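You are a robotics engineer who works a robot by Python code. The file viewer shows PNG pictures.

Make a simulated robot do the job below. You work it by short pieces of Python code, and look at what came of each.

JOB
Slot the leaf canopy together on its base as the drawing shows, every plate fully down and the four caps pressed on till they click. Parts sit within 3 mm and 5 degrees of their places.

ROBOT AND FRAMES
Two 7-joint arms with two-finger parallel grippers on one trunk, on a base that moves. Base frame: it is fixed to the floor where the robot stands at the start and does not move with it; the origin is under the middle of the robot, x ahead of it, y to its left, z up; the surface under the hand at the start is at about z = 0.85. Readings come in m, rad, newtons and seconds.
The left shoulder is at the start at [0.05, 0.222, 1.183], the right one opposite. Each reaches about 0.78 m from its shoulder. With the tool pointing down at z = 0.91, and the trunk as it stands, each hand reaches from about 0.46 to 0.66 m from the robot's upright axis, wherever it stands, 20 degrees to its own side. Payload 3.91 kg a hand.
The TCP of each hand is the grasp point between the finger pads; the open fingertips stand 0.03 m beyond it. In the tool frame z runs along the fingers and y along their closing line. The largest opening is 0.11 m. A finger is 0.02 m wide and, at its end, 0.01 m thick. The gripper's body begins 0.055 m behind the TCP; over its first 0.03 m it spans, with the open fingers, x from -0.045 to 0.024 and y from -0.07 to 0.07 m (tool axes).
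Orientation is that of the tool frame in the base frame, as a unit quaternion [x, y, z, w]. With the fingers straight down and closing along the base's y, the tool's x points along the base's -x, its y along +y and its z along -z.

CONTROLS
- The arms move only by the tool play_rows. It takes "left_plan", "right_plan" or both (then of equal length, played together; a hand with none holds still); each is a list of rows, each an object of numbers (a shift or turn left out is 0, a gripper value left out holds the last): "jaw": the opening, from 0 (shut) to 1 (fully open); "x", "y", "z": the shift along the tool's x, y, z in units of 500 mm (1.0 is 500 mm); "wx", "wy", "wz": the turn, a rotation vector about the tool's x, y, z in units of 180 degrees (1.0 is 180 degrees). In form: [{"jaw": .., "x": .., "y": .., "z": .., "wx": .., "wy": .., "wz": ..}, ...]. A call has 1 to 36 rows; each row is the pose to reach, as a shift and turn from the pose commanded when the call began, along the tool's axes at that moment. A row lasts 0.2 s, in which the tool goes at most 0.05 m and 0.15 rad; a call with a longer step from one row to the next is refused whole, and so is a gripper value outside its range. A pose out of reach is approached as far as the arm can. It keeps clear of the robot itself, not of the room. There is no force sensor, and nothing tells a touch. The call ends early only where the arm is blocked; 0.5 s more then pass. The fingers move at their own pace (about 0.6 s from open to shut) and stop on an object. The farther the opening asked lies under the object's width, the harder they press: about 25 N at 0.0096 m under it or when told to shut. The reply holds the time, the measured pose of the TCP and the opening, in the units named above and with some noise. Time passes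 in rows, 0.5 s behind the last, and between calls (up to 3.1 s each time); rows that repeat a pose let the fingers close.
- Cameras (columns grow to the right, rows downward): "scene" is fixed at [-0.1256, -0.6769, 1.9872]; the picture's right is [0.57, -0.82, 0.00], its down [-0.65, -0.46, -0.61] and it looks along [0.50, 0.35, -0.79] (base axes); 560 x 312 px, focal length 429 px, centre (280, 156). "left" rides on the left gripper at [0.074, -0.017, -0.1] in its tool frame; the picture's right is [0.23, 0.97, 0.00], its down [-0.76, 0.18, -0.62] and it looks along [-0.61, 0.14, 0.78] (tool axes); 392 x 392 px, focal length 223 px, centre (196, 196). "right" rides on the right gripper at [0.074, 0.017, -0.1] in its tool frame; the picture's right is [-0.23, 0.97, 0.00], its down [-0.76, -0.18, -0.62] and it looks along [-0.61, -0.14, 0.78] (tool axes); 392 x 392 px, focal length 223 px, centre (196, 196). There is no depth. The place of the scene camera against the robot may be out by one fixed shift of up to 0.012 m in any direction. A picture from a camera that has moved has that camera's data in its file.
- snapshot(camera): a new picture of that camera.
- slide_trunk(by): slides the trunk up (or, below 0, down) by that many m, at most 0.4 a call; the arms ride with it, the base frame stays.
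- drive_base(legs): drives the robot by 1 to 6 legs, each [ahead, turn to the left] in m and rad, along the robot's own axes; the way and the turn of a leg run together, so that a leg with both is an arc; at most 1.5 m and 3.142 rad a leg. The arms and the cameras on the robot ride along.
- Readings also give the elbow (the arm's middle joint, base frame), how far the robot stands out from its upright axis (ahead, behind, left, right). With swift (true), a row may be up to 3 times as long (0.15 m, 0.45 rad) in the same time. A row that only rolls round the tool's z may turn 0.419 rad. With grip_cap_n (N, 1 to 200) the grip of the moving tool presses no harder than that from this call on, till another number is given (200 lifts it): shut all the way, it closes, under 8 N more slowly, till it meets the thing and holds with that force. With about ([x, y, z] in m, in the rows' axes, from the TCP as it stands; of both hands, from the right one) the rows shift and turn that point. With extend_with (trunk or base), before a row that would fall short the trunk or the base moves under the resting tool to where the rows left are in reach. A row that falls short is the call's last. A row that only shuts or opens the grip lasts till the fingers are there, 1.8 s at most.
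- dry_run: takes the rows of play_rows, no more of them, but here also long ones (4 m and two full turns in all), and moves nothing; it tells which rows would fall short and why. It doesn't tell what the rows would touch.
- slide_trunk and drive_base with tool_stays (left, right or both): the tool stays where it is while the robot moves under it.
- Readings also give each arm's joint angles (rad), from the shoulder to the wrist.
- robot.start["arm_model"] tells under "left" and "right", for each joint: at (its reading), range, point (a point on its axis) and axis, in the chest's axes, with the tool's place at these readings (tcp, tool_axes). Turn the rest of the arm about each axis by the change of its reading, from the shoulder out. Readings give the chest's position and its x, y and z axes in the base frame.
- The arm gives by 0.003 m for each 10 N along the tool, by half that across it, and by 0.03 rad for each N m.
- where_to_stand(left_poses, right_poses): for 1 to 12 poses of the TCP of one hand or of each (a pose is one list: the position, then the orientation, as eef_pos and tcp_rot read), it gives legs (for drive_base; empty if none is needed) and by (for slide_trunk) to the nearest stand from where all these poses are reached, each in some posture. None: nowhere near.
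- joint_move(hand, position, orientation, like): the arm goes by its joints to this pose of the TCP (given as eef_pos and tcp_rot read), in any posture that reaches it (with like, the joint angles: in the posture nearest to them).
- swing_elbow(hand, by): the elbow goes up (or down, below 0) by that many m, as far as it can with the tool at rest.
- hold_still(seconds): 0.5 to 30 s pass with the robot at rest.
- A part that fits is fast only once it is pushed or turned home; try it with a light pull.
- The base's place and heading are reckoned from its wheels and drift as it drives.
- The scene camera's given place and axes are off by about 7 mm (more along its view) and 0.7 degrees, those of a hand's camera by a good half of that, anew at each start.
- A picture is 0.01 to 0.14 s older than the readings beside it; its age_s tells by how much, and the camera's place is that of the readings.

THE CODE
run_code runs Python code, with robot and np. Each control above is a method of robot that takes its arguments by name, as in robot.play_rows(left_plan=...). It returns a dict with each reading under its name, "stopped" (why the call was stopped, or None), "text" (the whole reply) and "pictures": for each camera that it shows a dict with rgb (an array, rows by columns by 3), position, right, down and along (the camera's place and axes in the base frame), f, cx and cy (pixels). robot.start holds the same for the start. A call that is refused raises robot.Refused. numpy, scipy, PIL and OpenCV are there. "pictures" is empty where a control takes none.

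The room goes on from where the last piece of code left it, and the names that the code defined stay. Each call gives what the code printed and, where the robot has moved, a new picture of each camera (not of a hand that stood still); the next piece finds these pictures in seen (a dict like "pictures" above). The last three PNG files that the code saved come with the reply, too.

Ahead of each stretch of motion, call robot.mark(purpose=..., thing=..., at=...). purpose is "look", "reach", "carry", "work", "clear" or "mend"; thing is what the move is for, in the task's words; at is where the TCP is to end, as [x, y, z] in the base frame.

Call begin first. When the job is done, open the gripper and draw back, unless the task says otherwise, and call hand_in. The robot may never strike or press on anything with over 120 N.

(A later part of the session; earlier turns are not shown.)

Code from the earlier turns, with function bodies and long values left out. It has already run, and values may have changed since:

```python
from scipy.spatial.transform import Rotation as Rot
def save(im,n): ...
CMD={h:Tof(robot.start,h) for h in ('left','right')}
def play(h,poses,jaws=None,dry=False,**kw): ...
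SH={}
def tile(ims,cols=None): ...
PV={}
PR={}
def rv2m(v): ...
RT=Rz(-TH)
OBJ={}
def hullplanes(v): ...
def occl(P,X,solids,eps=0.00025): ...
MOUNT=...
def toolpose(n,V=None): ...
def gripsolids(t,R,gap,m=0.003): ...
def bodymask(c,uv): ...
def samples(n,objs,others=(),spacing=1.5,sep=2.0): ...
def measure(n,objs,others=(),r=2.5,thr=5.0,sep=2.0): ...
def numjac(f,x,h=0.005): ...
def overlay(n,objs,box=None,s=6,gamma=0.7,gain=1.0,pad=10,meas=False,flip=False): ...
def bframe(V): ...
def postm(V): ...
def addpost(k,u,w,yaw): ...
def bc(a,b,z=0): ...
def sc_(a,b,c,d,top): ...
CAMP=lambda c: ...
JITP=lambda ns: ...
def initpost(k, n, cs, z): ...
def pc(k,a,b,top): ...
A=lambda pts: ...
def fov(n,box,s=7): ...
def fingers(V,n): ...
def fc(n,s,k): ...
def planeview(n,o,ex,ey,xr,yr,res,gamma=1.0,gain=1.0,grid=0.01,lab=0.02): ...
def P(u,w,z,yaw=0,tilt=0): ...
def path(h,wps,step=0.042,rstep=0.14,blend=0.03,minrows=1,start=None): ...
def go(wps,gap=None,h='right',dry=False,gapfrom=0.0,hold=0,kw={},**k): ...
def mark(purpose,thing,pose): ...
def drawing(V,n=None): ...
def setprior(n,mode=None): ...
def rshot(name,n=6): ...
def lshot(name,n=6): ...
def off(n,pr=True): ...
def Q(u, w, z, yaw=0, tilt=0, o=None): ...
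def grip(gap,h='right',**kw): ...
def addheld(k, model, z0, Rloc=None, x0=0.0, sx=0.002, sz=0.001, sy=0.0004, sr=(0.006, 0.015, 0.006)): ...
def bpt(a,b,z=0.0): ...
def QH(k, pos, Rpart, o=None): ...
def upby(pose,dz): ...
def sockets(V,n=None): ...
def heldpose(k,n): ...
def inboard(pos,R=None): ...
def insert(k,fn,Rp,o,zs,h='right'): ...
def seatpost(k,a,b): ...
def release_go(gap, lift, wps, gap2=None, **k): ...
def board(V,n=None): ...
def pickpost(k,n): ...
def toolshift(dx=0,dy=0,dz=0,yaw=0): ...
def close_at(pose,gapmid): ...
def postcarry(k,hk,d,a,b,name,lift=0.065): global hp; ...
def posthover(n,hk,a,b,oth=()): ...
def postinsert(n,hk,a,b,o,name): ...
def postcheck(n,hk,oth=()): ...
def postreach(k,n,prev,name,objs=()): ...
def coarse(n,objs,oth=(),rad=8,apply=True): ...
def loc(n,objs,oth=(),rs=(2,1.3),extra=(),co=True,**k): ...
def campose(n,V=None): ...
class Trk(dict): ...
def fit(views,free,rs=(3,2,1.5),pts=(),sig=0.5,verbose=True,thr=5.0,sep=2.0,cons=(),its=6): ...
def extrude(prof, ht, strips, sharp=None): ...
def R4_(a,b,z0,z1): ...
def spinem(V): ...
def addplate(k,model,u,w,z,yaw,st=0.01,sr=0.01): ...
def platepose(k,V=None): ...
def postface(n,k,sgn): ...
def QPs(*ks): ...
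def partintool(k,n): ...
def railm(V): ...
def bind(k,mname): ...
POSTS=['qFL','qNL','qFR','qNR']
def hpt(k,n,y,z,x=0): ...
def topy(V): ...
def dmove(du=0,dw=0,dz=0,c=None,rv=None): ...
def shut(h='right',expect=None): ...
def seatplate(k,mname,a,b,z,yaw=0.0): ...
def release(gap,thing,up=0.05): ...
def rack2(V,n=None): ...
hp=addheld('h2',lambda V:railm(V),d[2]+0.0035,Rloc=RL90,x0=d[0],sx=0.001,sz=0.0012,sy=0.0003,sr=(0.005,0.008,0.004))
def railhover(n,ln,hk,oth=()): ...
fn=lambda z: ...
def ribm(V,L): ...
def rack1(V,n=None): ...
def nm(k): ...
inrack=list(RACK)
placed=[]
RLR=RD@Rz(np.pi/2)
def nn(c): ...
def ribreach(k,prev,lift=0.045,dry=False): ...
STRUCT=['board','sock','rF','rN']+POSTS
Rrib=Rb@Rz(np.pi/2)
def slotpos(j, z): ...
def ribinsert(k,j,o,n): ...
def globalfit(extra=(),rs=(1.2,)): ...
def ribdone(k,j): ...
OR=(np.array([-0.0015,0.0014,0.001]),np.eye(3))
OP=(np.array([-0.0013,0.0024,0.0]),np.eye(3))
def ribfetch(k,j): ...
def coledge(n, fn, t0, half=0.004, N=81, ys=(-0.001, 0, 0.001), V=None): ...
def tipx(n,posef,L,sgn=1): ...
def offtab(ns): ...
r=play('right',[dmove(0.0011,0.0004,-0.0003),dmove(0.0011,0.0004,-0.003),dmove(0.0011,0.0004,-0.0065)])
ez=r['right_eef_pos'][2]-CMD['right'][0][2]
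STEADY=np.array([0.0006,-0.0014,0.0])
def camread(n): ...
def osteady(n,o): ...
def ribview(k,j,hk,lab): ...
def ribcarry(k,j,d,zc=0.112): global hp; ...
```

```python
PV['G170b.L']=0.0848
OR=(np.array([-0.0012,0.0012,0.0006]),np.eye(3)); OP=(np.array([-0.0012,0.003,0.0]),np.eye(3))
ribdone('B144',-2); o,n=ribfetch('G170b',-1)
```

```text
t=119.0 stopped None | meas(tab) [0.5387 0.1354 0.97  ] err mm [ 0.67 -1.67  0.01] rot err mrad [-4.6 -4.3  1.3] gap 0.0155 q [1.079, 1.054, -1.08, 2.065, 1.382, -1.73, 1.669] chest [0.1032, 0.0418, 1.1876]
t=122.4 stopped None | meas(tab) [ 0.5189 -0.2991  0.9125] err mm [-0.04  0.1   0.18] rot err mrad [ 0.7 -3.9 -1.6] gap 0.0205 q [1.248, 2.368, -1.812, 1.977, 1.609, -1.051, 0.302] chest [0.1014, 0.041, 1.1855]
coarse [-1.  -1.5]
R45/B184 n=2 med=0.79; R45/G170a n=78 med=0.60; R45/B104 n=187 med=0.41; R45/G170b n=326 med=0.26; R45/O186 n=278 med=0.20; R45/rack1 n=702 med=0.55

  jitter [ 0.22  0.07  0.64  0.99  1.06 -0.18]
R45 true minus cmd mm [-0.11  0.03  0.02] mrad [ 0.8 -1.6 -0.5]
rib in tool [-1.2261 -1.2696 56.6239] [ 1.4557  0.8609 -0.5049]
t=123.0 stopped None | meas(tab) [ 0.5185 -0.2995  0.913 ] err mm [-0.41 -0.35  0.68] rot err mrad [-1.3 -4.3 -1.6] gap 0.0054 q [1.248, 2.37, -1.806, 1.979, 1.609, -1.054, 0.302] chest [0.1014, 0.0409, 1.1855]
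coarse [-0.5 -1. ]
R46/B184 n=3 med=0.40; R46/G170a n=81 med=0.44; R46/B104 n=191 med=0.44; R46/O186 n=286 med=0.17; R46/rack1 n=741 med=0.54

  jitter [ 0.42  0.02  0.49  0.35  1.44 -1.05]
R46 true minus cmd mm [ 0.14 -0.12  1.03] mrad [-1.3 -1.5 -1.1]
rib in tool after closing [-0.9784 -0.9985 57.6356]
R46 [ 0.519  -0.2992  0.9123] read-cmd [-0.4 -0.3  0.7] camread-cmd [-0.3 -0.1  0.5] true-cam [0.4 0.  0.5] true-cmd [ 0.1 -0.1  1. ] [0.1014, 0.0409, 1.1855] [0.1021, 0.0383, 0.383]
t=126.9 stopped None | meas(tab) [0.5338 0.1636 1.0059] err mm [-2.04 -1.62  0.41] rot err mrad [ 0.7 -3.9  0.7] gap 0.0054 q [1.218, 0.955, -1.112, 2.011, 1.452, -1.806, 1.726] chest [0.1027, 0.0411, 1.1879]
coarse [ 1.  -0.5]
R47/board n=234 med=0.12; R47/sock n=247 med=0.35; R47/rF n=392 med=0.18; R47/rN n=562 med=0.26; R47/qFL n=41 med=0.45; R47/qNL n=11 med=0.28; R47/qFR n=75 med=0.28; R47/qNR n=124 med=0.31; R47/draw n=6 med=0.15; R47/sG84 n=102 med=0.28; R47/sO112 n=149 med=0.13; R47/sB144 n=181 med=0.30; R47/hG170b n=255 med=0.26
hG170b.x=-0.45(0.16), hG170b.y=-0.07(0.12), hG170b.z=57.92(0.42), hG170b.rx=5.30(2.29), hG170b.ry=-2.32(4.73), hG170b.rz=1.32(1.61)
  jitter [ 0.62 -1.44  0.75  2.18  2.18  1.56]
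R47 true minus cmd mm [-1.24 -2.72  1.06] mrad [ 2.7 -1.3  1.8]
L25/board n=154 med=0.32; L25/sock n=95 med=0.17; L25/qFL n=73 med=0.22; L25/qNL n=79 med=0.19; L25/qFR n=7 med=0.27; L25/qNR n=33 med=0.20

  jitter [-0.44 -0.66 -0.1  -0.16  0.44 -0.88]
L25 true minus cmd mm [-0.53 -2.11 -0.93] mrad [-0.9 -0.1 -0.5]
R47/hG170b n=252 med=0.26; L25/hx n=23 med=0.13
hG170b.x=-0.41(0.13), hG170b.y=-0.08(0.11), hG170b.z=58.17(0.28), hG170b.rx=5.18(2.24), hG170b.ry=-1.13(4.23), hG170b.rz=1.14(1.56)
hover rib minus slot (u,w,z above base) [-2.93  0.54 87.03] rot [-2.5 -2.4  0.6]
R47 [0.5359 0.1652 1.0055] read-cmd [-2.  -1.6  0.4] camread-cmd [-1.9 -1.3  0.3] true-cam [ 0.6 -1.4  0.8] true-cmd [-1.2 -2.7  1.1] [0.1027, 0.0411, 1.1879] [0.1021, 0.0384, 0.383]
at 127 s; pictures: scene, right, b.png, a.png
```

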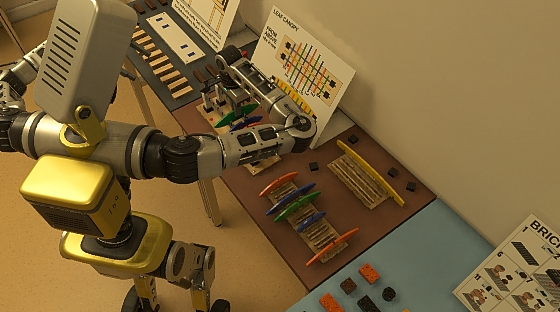

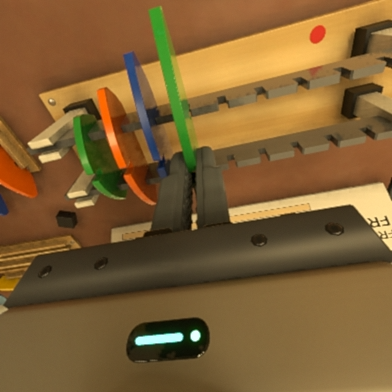

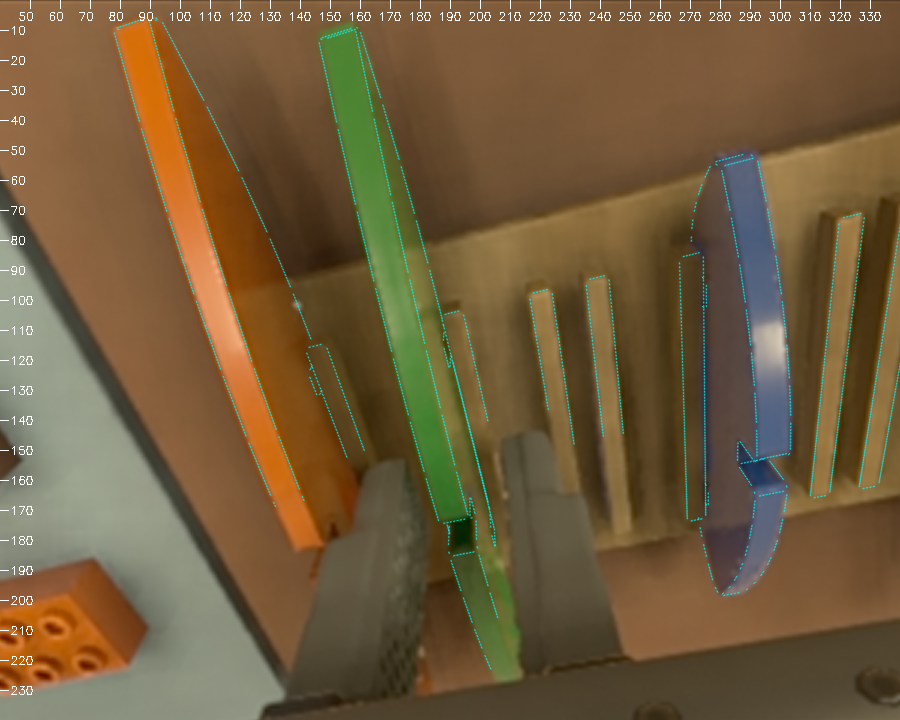

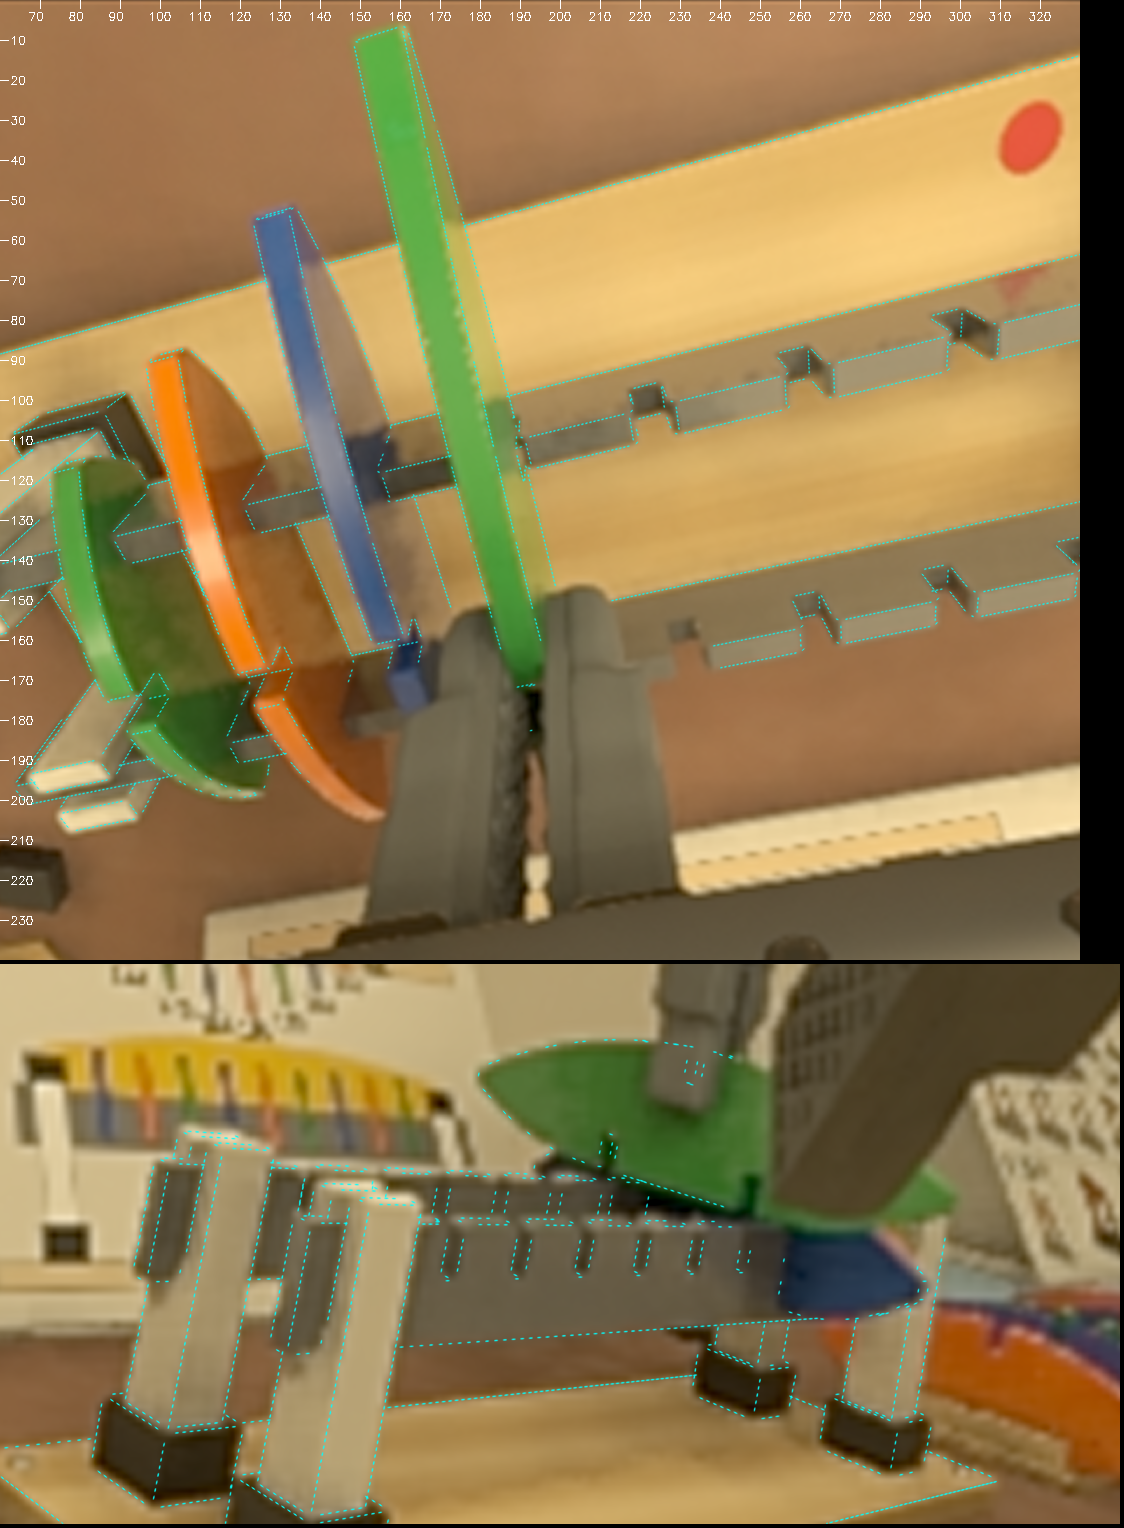

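```python
def ribstage1(k,j,o,n):
    hk='h'+k; Rn=heldpose(hk,n)[1]; Rp=rv2m(0.4*Rot.from_matrix(Rn@Rrib.T).as_rotvec())@Rrib
    os_=osteady(n,o); om=(np.array([0.7*os_[0][0]+0.3*o[0][0],0.4*os_[0][1]+0.6*o[0][1],os_[0][2]]),o[1])
    fn=lambda z:slotpos(j,z)
    mark('work',nm(k)+' down into the rails',QH(hk,fn(0.0568),Rp,om))
    insert(hk,fn,Rp,om,[0.0848,0.080,0.075,0.0715])
    o,n=ribview(k,j,hk,'in the slots')
    return o,n
def ribstage2(k,j,n):
    hk='h'+k; pos=heldpose(hk,n)[0]; e=(inboard(pos)-inboard(slotpos(j,0)))/1000
    if abs(e[0])>0.0025 or abs(e[1])>0.002 or e[2]>0.0745: raise RuntimeError('not in the slots')
    du=-0.75*e[0]; dw=-0.6*e[1]; dz=0.0542-e[2]
    play('right',[dmove(du,dw,-0.0012),dmove(du,dw,-0.005),dmove(du,dw,-0.009),dmove(du,dw,-0.0135),dmove(du,dw,dz)])
    return ribview(k,j,hk,'seated')
o,n=ribstage1('G170b',-1,o,n)
import shutil; shutil.copy('a.png','b.png')
o,n=ribstage2('G170b',-1,n)
```

```text
t=128.0 stopped None | meas(tab) [0.537  0.1638 0.9904] err mm [-0.11 -0.84 -0.09] rot err mrad [-2.8 -5.7  1.1] gap 0.0054 q [1.185, 0.962, -1.126, 2.004, 1.419, -1.773, 1.709] chest [0.1027, 0.0411, 1.1879]
coarse [ 1.5 -1. ]
R48/board n=235 med=0.12; R48/sock n=230 med=0.42; R48/rF n=396 med=0.18; R48/rN n=574 med=0.25; R48/qFL n=26 med=0.51; R48/qNL n=1 med=1.26; R48/qFR n=70 med=0.30; R48/qNR n=142 med=0.34; R48/sG84 n=109 med=0.28; R48/sO112 n=172 med=0.16; R48/sB144 n=198 med=0.31; R48/hG170b n=253 med=0.23
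hG170b.x=-0.44(0.16), hG170b.y=-0.12(0.12), hG170b.z=58.10(0.46), hG170b.rx=5.34(2.23), hG170b.ry=-2.94(4.77), hG170b.rz=0.88(1.57)
  jitter [ 0.34 -1.65  0.87  2.65  1.77 -0.01]
R48 true minus cmd mm [ 0.35 -2.72  0.72] mrad [-0.  -2.9  1.5]
L26/board n=154 med=0.31; L26/sock n=94 med=0.18; L26/qFL n=72 med=0.20; L26/qNL n=80 med=0.18; L26/qFR n=7 med=0.37; L26/qNR n=30 med=0.17

  jitter [-0.38 -0.66 -0.15 -0.33  0.53 -0.26]
L26 true minus cmd mm [-0.37 -2.21 -0.93] mrad [-0.8 -0.5 -1. ]
R48/hG170b n=254 med=0.24; L26/hx n=25 med=0.12
hG170b.x=-0.42(0.13), hG170b.y=-0.12(0.10), hG170b.z=58.05(0.25), hG170b.rx=5.40(2.15), hG170b.ry=-1.47(3.73), hG170b.rz=1.00(1.52)
in the slots rib minus slot (u,w,z above base) [-0.04 -0.16 71.8 ] rot [-3.9 -2.9  0.1]
R48 [0.5372 0.1646 0.9905] read-cmd [-0.1 -0.8 -0.1] camread-cmd [ 0.  -1.1 -0.2] true-cam [ 0.3 -1.6  0.9] true-cmd [ 0.3 -2.7  0.7] [0.1027, 0.0411, 1.1879] [0.1021, 0.0384, 0.383]
t=129.2 stopped None | meas(tab) [0.5376 0.1622 0.9761] err mm [ 0.42 -2.54  3.21] rot err mrad [-0.5 -7.3  1.1] gap 0.0054 q [1.154, 0.965, -1.14, 2.002, 1.386, -1.74, 1.702] chest [0.1015, 0.0409, 1.1877]
coarse [1.  0.5]
R49/board n=247 med=0.12; R49/sock n=181 med=0.29; R49/rF n=273 med=0.24; R49/rN n=600 med=0.21; R49/qFL n=19 med=0.14; R49/qFR n=67 med=0.44; R49/qNR n=156 med=0.35; R49/sG84 n=128 med=0.31; R49/sO112 n=189 med=0.19; R49/sB144 n=200 med=0.30; R49/hG170b n=247 med=0.22
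hG170b.x=-0.47(0.16), hG170b.y=-0.18(0.12), hG170b.z=58.01(0.45), hG170b.rx=4.67(2.21), hG170b.ry=-2.61(4.77), hG170b.rz=0.52(1.57)
  jitter [-0.14 -0.84 -0.29  1.43  1.59  0.29]
R49 true minus cmd mm [ 0.02 -2.87  3.39] mrad [ 2.  -4.3  1.6]
L27/board n=154 med=0.31; L27/sock n=96 med=0.18; L27/qFL n=73 med=0.23; L27/qNL n=78 med=0.17; L27/qFR n=5 med=0.14; L27/qNR n=28 med=0.13

  jitter [-0.47 -0.69 -0.05 -0.52  0.63 -0.78]
L27 true minus cmd mm [-0.95 -2.27 -0.47] mrad [-0.4 -0.9 -0.6]
R49/hG170b n=250 med=0.21; L27/hx n=24 med=0.25
hG170b.x=-0.43(0.13), hG170b.y=-0.18(0.10), hG170b.z=58.11(0.26), hG170b.rx=4.70(2.16), hG170b.ry=0.67(3.61), hG170b.rz=0.55(1.50)
seated rib minus slot (u,w,z above base) [-0.24 -0.16 56.82] rot [-1.2 -2.2  0.7]
R49 [0.5372 0.1647 0.9729] read-cmd [ 0.4 -2.5  3.2] camread-cmd [ 0.2 -2.   3.7] true-cam [-0.1 -0.8 -0.3] true-cmd [ 0.  -2.9  3.4] [0.1015, 0.0409, 1.1877] [0.1021, 0.0384, 0.383]
at 129 s; pictures: scene, right, b.png, a.png
```

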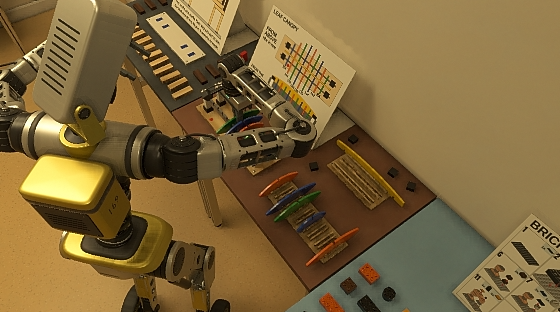

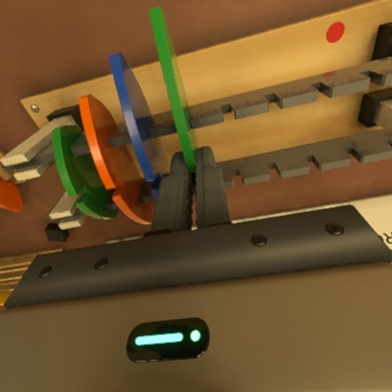

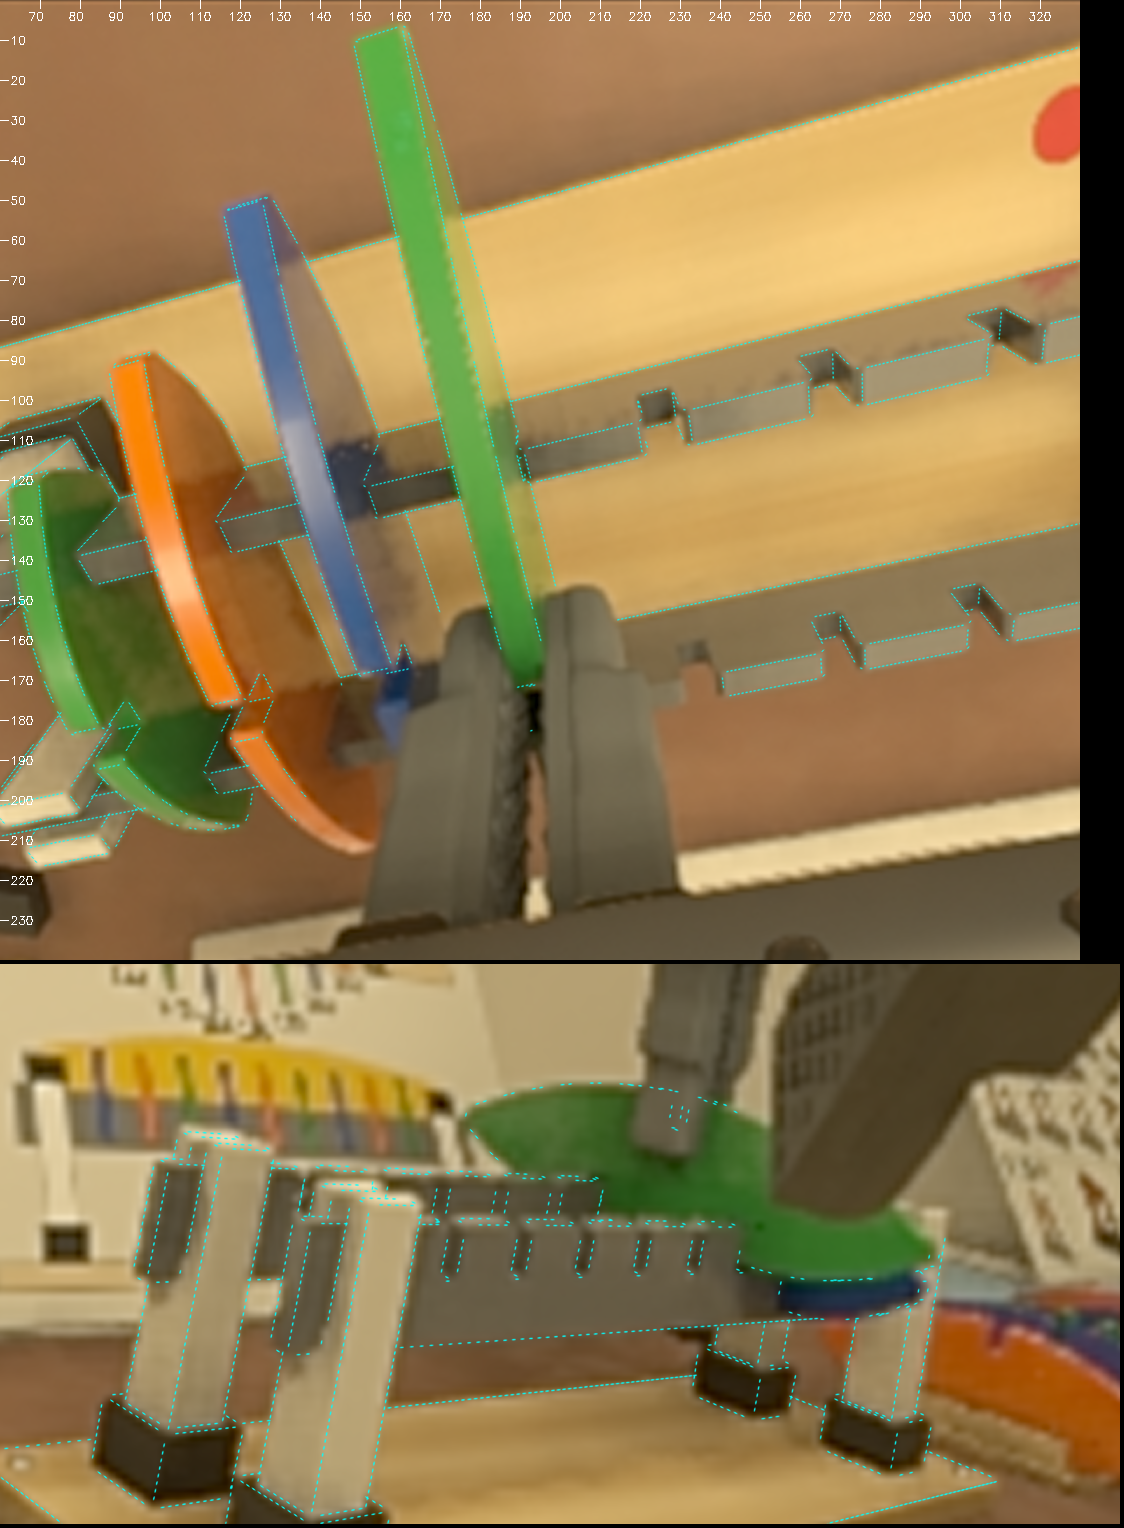

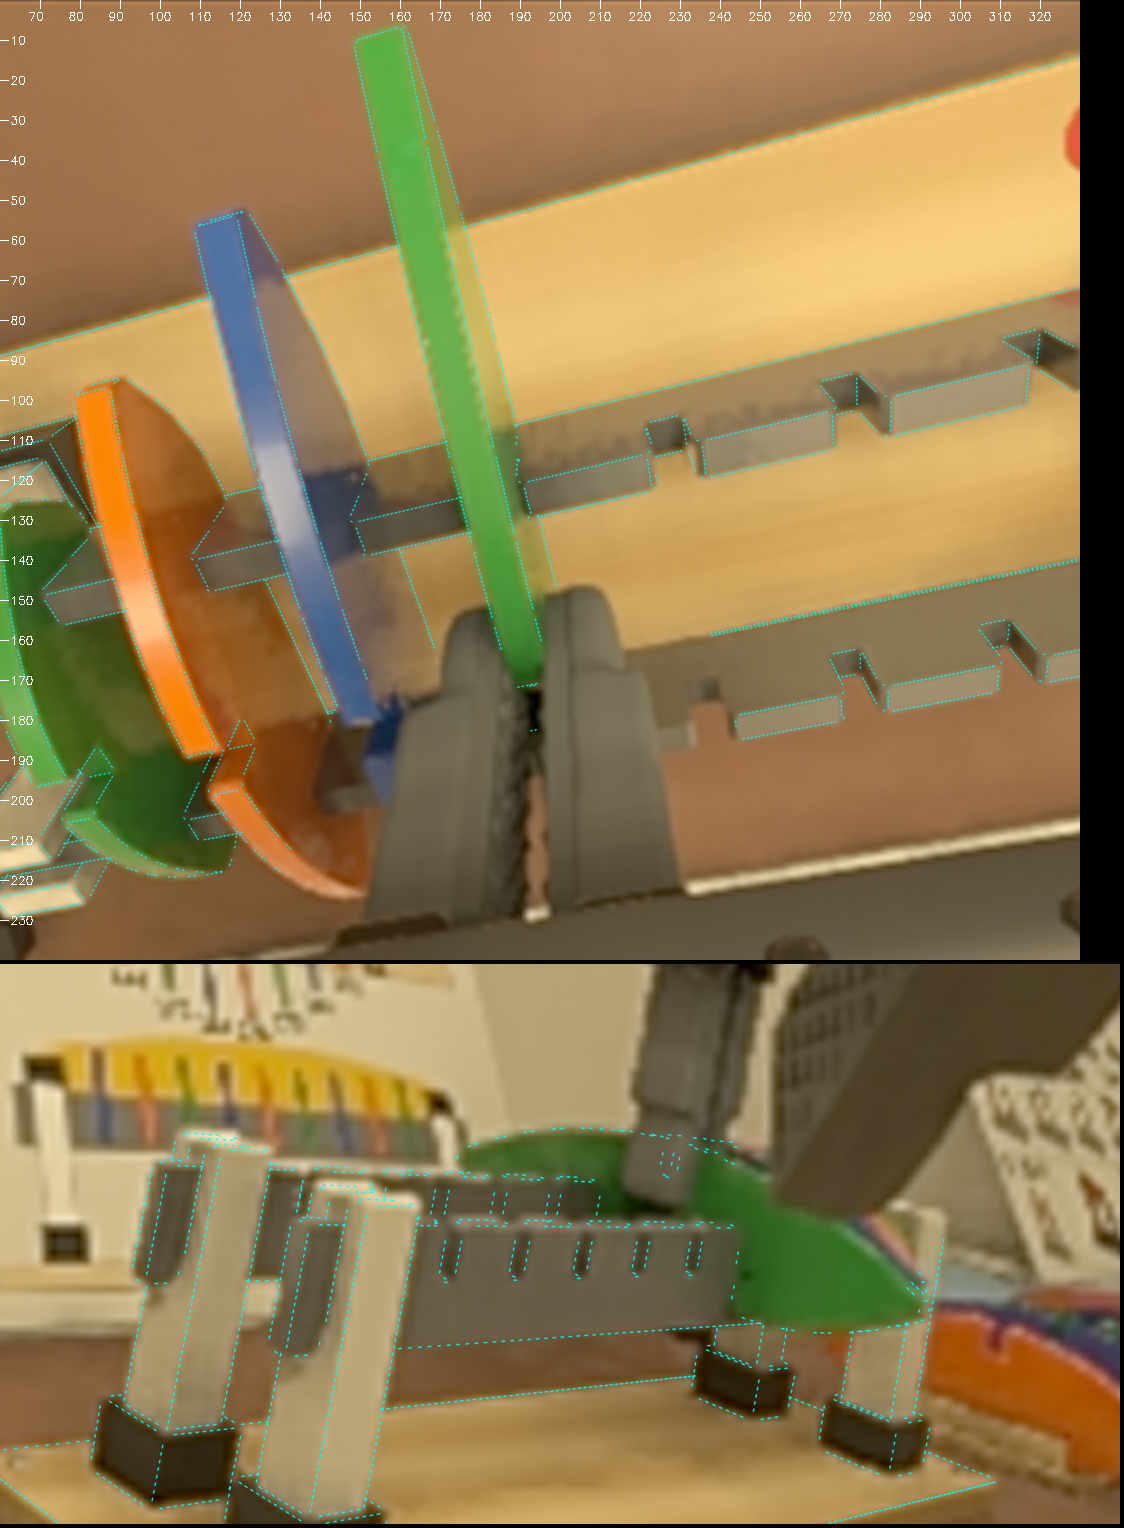

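```python
OP=(np.array([-0.0002,0.003,0.0]),np.eye(3)); OR=(np.array([-0.0004,0.0004,0.0002]),np.eye(3))
ribdone('G170b',-1); o,n=ribfetch('O186',0)
```

```text
t=129.9 stopped None | meas(tab) [0.538  0.1621 0.9724] err mm [ 0.77 -2.63 -0.49] rot err mrad [ 2.4 -0.8  3.1] gap 0.0153 q [1.147, 0.969, -1.14, 2.0, 1.386, -1.733, 1.698] chest [0.102, 0.041, 1.1875]
t=133.6 stopped None | meas(tab) [ 0.5188 -0.3342  0.9112] err mm [-0.17 -2.2  -0.37] rot err mrad [3.9 0.7 2. ] gap 0.0204 q [1.339, 2.396, -1.84, 1.864, 1.625, -1.115, 0.162] chest [0.103, 0.0407, 1.1857]
coarse [-1.  -0.5]
R50/B104 n=208 med=0.40; R50/O186 n=327 med=0.28; R50/rack1 n=708 med=0.44

  jitter [ 0.38  0.1  -0.3   3.11 -0.54  0.63]
R50 true minus cmd mm [ 0.79 -2.26 -0.24] mrad [7.7 0.3 1.6]
rib in tool [ 0.378   1.4288 55.9691] [ 7.8447 -0.0568  1.6475]
t=134.1 stopped None | meas(tab) [ 0.5199 -0.333   0.9112] err mm [ 0.89 -0.99 -0.37] rot err mrad [ 6.2 -1.  -0. ] gap 0.0056 q [1.339, 2.396, -1.84, 1.864, 1.625, -1.115, 0.162] chest [0.103, 0.0409, 1.1856]
coarse [-0.5  0. ]
R51/B104 n=207 med=0.37; R51/rack1 n=739 med=0.35

  jitter [-0.1   0.02 -0.72  3.1  -0.5   1.3 ]
R51 true minus cmd mm [ 1.   -1.32 -0.62] mrad [ 9.6 -0.2  1.5]
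rib in tool after closing [ 0.6155  0.3874 55.5842]
R51 [ 0.519  -0.332   0.9116] read-cmd [ 0.9 -1.  -0.4] camread-cmd [ 1.1 -1.3  0.1] true-cam [-0.1  0.  -0.7] true-cmd [ 1.  -1.3 -0.6] [0.103, 0.0409, 1.1856] [0.1021, 0.0384, 0.383]
t=138.4 stopped None | meas(tab) [0.5383 0.1943 1.0038] err mm [-0.33  1.09  0.36] rot err mrad [ 0.3 -2.   0.7] gap 0.0056 q [1.325, 0.873, -1.23, 1.908, 1.47, -1.765, 1.731] chest [0.1034, 0.0417, 1.1843]
coarse [ 0.5 -0.5]
R52/board n=256 med=0.24; R52/sock n=232 med=0.34; R52/rF n=338 med=0.14; R52/rN n=527 med=0.23; R52/qFL n=139 med=0.46; R52/qNL n=80 med=0.34; R52/qFR n=74 med=0.32; R52/qNR n=107 med=0.34; R52/draw n=8 med=0.21; R52/sG84 n=106 med=0.35; R52/sO112 n=159 med=0.17; R52/sB144 n=235 med=0.20; R52/sG170b n=254 med=0.28; R52/hO186 n=282 med=0.18
hO186.x=0.43(0.30), hO186.y=-0.07(0.12), hO186.z=55.96(0.41), hO186.rx=3.91(2.27), hO186.ry=-1.18(4.51), hO186.rz=0.64(1.39)
  jitter [ 0.2  -0.71  0.43  1.12  1.11 -0.18]
R52 true minus cmd mm [0.23 0.23 0.49] mrad [1.5 0.1 0.8]
L28/board n=155 med=0.29; L28/sock n=96 med=0.17; L28/qFL n=71 med=0.17; L28/qNL n=80 med=0.19; L28/qFR n=8 med=0.28; L28/qNR n=29 med=0.19

  jitter [-0.46 -0.61 -0.05 -0.57  0.42 -0.83]
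L28 true minus cmd mm [-0.53 -2.01 -0.67] mrad [-0.5 -0.9 -0.6]
R52/hO186 n=282 med=0.18; L28/hx n=28 med=0.23
hO186.x=0.33(0.27), hO186.y=-0.11(0.11), hO186.z=56.48(0.25), hO186.rx=3.00(2.16), hO186.ry=2.18(3.83), hO186.rz=0.76(1.34)
hover rib minus slot (u,w,z above base) [ 0.29  3.41 86.09] rot [-1.5  2.3  0. ]
R52 [0.5386 0.1933 1.0034] read-cmd [-0.3  1.1  0.4] camread-cmd [0.  0.9 0.1] true-cam [ 0.2 -0.7  0.4] true-cmd [0.2 0.2 0.5] [0.1034, 0.0417, 1.1843] [0.1021, 0.0384, 0.383]
at 138 s; pictures: scene, right, b.png, a.png
```

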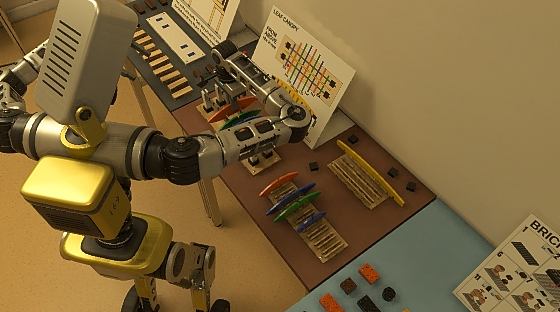

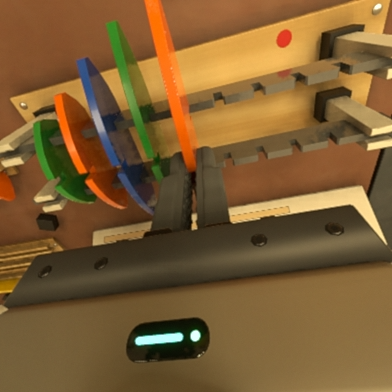

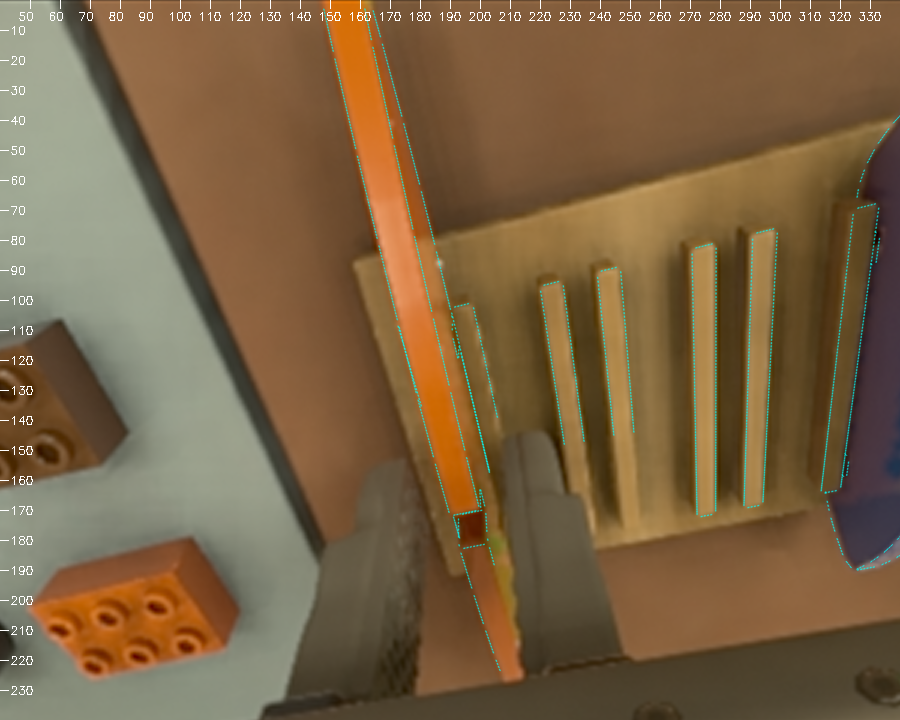

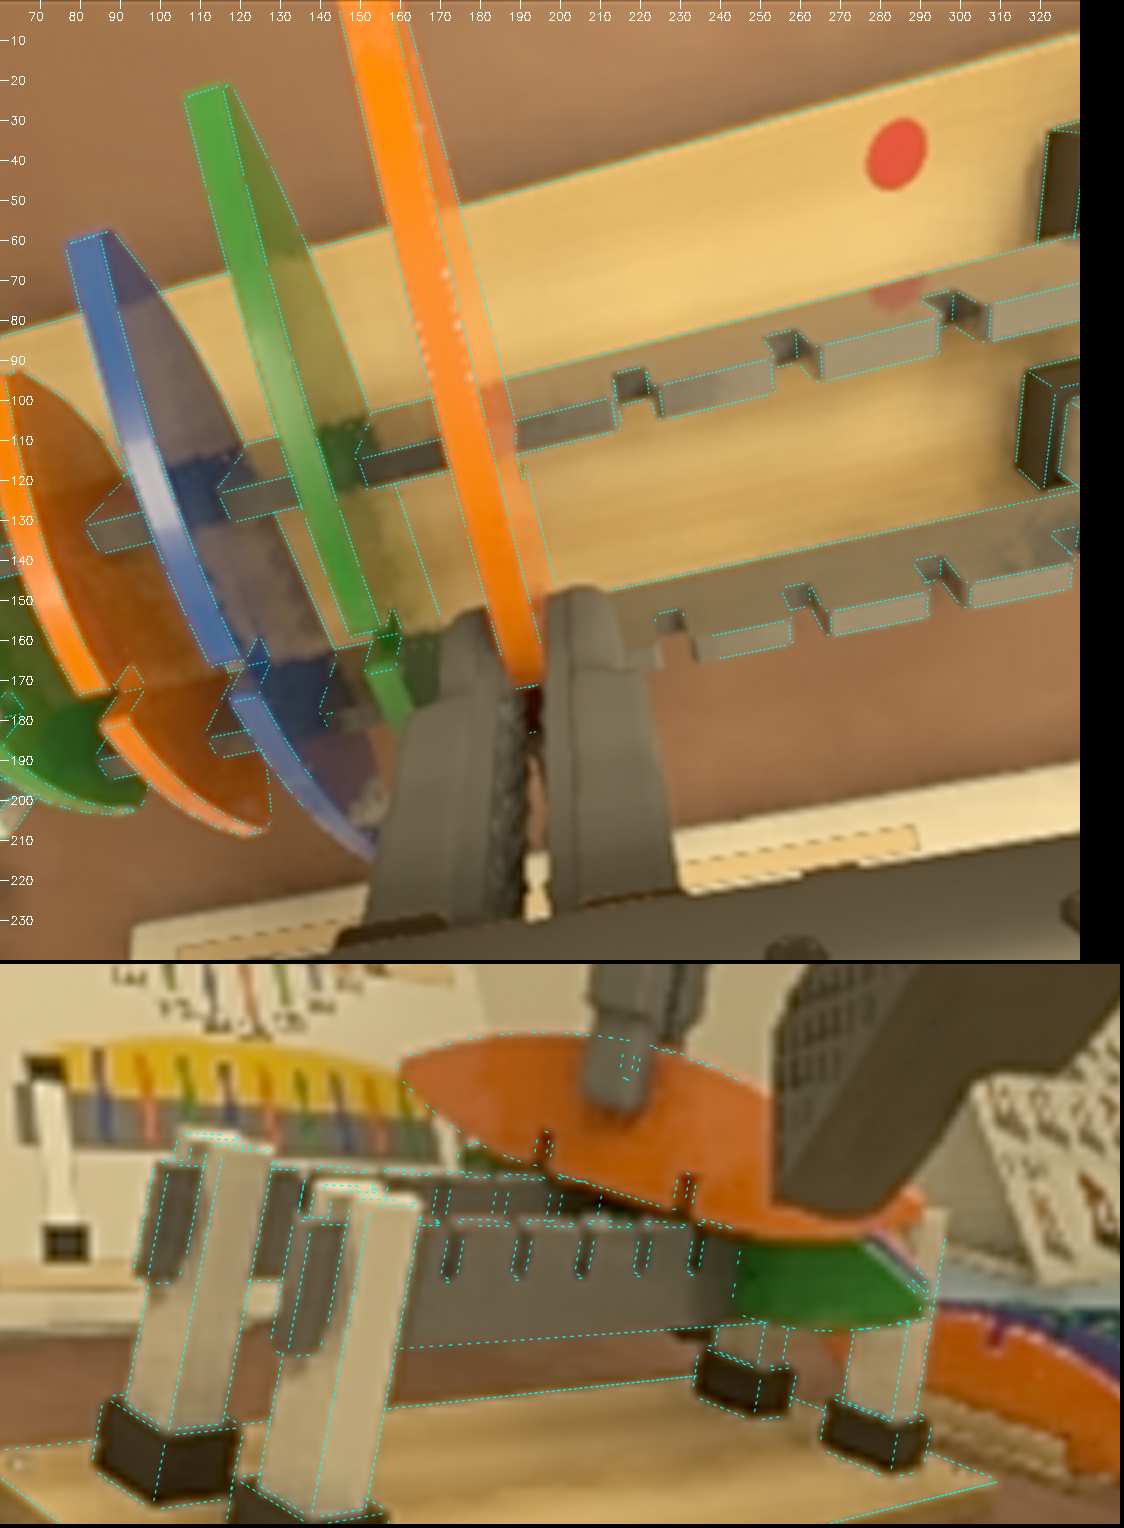

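```python
def ribalign(k,j,o,n):
    hk='h'+k; e=(inboard(heldpose(hk,n)[0])-inboard(slotpos(j,0)))/1000
    if abs(e[1])>0.0016:
        mark('work',nm(k)+' down into the rails',dmove(-0.7*e[0],-e[1],0.057-e[2]))
        play('right',[dmove(-0.7*e[0],-0.85*e[1],0.085-e[2])])
        o,n=ribview(k,j,hk,'hover 2')
    return o,n
def ribstage1(k,j,o,n,ws=0.25):
    hk='h'+k; Rn=heldpose(hk,n)[1]; Rp=rv2m(0.4*Rot.from_matrix(Rn@Rrib.T).as_rotvec())@Rrib
    os_=osteady(n,o); om=(np.array([0.6*os_[0][0]+0.4*o[0][0],ws*os_[0][1]+(1-ws)*o[0][1],os_[0][2]]),o[1])
    fn=lambda z:slotpos(j,z)
    mark('work',nm(k)+' down into the rails',QH(hk,fn(0.0568),Rp,om))
    insert(hk,fn,Rp,om,[0.084,0.080,0.075,0.0715])
    o,n=ribview(k,j,hk,'in the slots')
    return o,n
def ribput(k,j,o,n):
    o,n=ribalign(k,j,o,n)
    e=(inboard(heldpose('h'+k,n)[0])-inboard(slotpos(j,0)))
    if abs(e[1])>1.8: raise RuntimeError('not lined up')
    o,n=ribstage1(k,j,o,n); shutil.copy('a.png','b.png')
    return ribstage2(k,j,n)
o,n=ribput('O186',0,o,n)
```

```text
t=138.8 stopped None | meas(tab) [0.5388 0.191  1.0028] err mm [0.4  0.68 0.45] rot err mrad [ 0.3 -2.   0.7] gap 0.0056 q [1.321, 0.885, -1.227, 1.918, 1.471, -1.763, 1.73] chest [0.1034, 0.0415, 1.1843]
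coarse [1. 0.]
R53/board n=243 med=0.24; R53/sock n=237 med=0.35; R53/rF n=366 med=0.14; R53/rN n=547 med=0.24; R53/qFL n=130 med=0.36; R53/qNL n=65 med=0.35; R53/qFR n=77 med=0.31; R53/qNR n=112 med=0.33; R53/draw n=7 med=0.17; R53/sG84 n=110 med=0.32; R53/sO112 n=163 med=0.20; R53/sB144 n=233 med=0.22; R53/sG170b n=257 med=0.27; R53/hO186 n=281 med=0.20
hO186.x=0.43(0.30), hO186.y=-0.01(0.12), hO186.z=56.03(0.41), hO186.rx=4.11(2.28), hO186.ry=-1.34(4.53), hO186.rz=0.96(1.41)
  jitter [ 0.04 -1.2   0.59  1.15  1.73  0.88]
R53 true minus cmd mm [ 0.62 -0.92  1.1 ] mrad [2.  0.6 0.7]
L29/board n=154 med=0.32; L29/sock n=93 med=0.15; L29/qFL n=72 med=0.22; L29/qNL n=80 med=0.18; L29/qFR n=6 med=0.26; L29/qNR n=29 med=0.20

  jitter [-0.32 -0.69 -0.14 -0.25  0.59 -0.28]
L29 true minus cmd mm [-0.41 -2.27 -0.86] mrad [-0.6 -0.4 -1. ]
R53/hO186 n=283 med=0.18; L29/hx n=30 med=0.25
hO186.x=0.33(0.26), hO186.y=-0.05(0.11), hO186.z=56.48(0.25), hO186.rx=3.19(2.18), hO186.ry=1.29(3.85), hO186.rz=1.12(1.36)
hover 2 rib minus slot (u,w,z above base) [ 0.48 -0.55 85.62] rot [-1.2  1.9 -0.4]
R53 [0.5384 0.1904 1.0024] read-cmd [0.4 0.7 0.4] camread-cmd [0.6 0.3 0.5] true-cam [ 0.  -1.2  0.6] true-cmd [ 0.6 -0.9  1.1] [0.1034, 0.0415, 1.1843] [0.1021, 0.0384, 0.383]
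t=140.0 stopped None | meas(tab) [0.5382 0.1909 0.9892] err mm [ 0.26 -0.4   0.41] rot err mrad [-2.4 -1.2  0.5] gap 0.0056 q [1.293, 0.89, -1.239, 1.922, 1.443, -1.737, 1.726] chest [0.1034, 0.0416, 1.1843]
coarse [ 1.  -0.5]
R54/board n=250 med=0.23; R54/sock n=258 med=0.30; R54/rF n=374 med=0.18; R54/rN n=564 med=0.24; R54/qFL n=99 med=0.27; R54/qNL n=42 med=0.27; R54/qFR n=70 med=0.34; R54/qNR n=96 med=0.36; R54/sG84 n=118 med=0.32; R54/sO112 n=179 med=0.17; R54/sB144 n=250 med=0.24; R54/sG170b n=262 med=0.25; R54/hO186 n=281 med=0.18
hO186.x=0.43(0.30), hO186.y=-0.01(0.12), hO186.z=56.02(0.41), hO186.rx=4.54(2.34), hO186.ry=-1.31(4.53), hO186.rz=0.97(1.43)
  jitter [ 0.25 -1.23  0.51  1.86  1.44  0.19]
R54 true minus cmd mm [ 0.73 -2.21  0.76] mrad [0.2 1.9 0.7]
L30/board n=155 med=0.32; L30/sock n=96 med=0.19; L30/qFL n=73 med=0.14; L30/qNL n=80 med=0.17; L30/qFR n=6 med=0.32; L30/qNR n=27 med=0.22

  jitter [-0.35 -0.69 -0.18 -0.3   0.5  -0.18]
L30 true minus cmd mm [-0.4  -2.25 -0.89] mrad [-0.6 -0.6 -0.9]
R54/hO186 n=279 med=0.18; L30/hx n=29 med=0.22
hO186.x=0.27(0.26), hO186.y=-0.06(0.11), hO186.z=56.63(0.26), hO186.rx=3.55(2.24), hO186.ry=-1.15(3.49), hO186.rz=0.87(1.37)
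in the slots rib minus slot (u,w,z above base) [ 0.08 -0.98 71.56] rot [-2.6 -0.4  0.1]
R54 [0.5379 0.1913 0.9888] read-cmd [ 0.3 -0.4  0.4] camread-cmd [ 0.5 -1.   0.2] true-cam [ 0.3 -1.2  0.5] true-cmd [ 0.7 -2.2  0.8] [0.1034, 0.0416, 1.1843] [0.1021, 0.0384, 0.383]
t=141.2 stopped None | meas(tab) [0.5391 0.1895 0.9754] err mm [ 1.22 -2.36  3.97] rot err mrad [-0.4 -0.8  0.5] gap 0.0056 q [1.262, 0.892, -1.251, 1.92, 1.414, -1.705, 1.719] chest [0.103, 0.0417, 1.1844]
coarse [0.5 0. ]
R55/board n=293 med=0.24; R55/sock n=274 med=0.18; R55/rF n=366 med=0.27; R55/rN n=589 med=0.20; R55/qFL n=75 med=0.25; R55/qNL n=20 med=0.12; R55/qFR n=67 med=0.53; R55/qNR n=55 med=0.40; R55/sG84 n=131 med=0.27; R55/sO112 n=189 med=0.17; R55/sB144 n=276 med=0.24; R55/sG170b n=273 med=0.27; R55/hO186 n=279 med=0.17
hO186.x=0.44(0.29), hO186.y=-0.23(0.12), hO186.z=55.88(0.40), hO186.rx=3.18(2.29), hO186.ry=-1.00(4.50), hO186.rz=0.01(1.40)
  jitter [-0.01 -0.02 -0.01 -0.42  0.42 -0.84]
R55 true minus cmd mm [ 0.84 -2.03  3.36] mrad [ 1.   1.3 -0. ]
L31/board n=154 med=0.30; L31/sock n=95 med=0.17; L31/qFL n=72 med=0.19; L31/qNL n=81 med=0.18; L31/qFR n=3 med=0.45; L31/qNR n=27 med=0.20

  jitter [-0.43 -0.52 -0.11 -0.65  0.8  -0.72]
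L31 true minus cmd mm [-0.75 -2.12 -0.63] mrad [-0.6 -0.6 -0.5]
R55/hO186 n=280 med=0.17; L31/hx n=26 med=0.31
hO186.x=0.32(0.25), hO186.y=-0.24(0.11), hO186.z=56.28(0.29), hO186.rx=2.48(2.22), hO186.ry=-0.24(3.51), hO186.rz=-0.26(1.35)
seated rib minus slot (u,w,z above base) [ 0.12 -0.35 57.15] rot [-0.8 -0.1  0.5]
R55 [0.5378 0.1919 0.9714] read-cmd [ 1.2 -2.4  4. ] camread-cmd [ 0.9 -2.   3.4] true-cam [-0. -0. -0.] true-cmd [ 0.8 -2.   3.4] [0.103, 0.0417, 1.1844] [0.1021, 0.0384, 0.383]
at 141 s; pictures: scene, right, b.png, a.png
```

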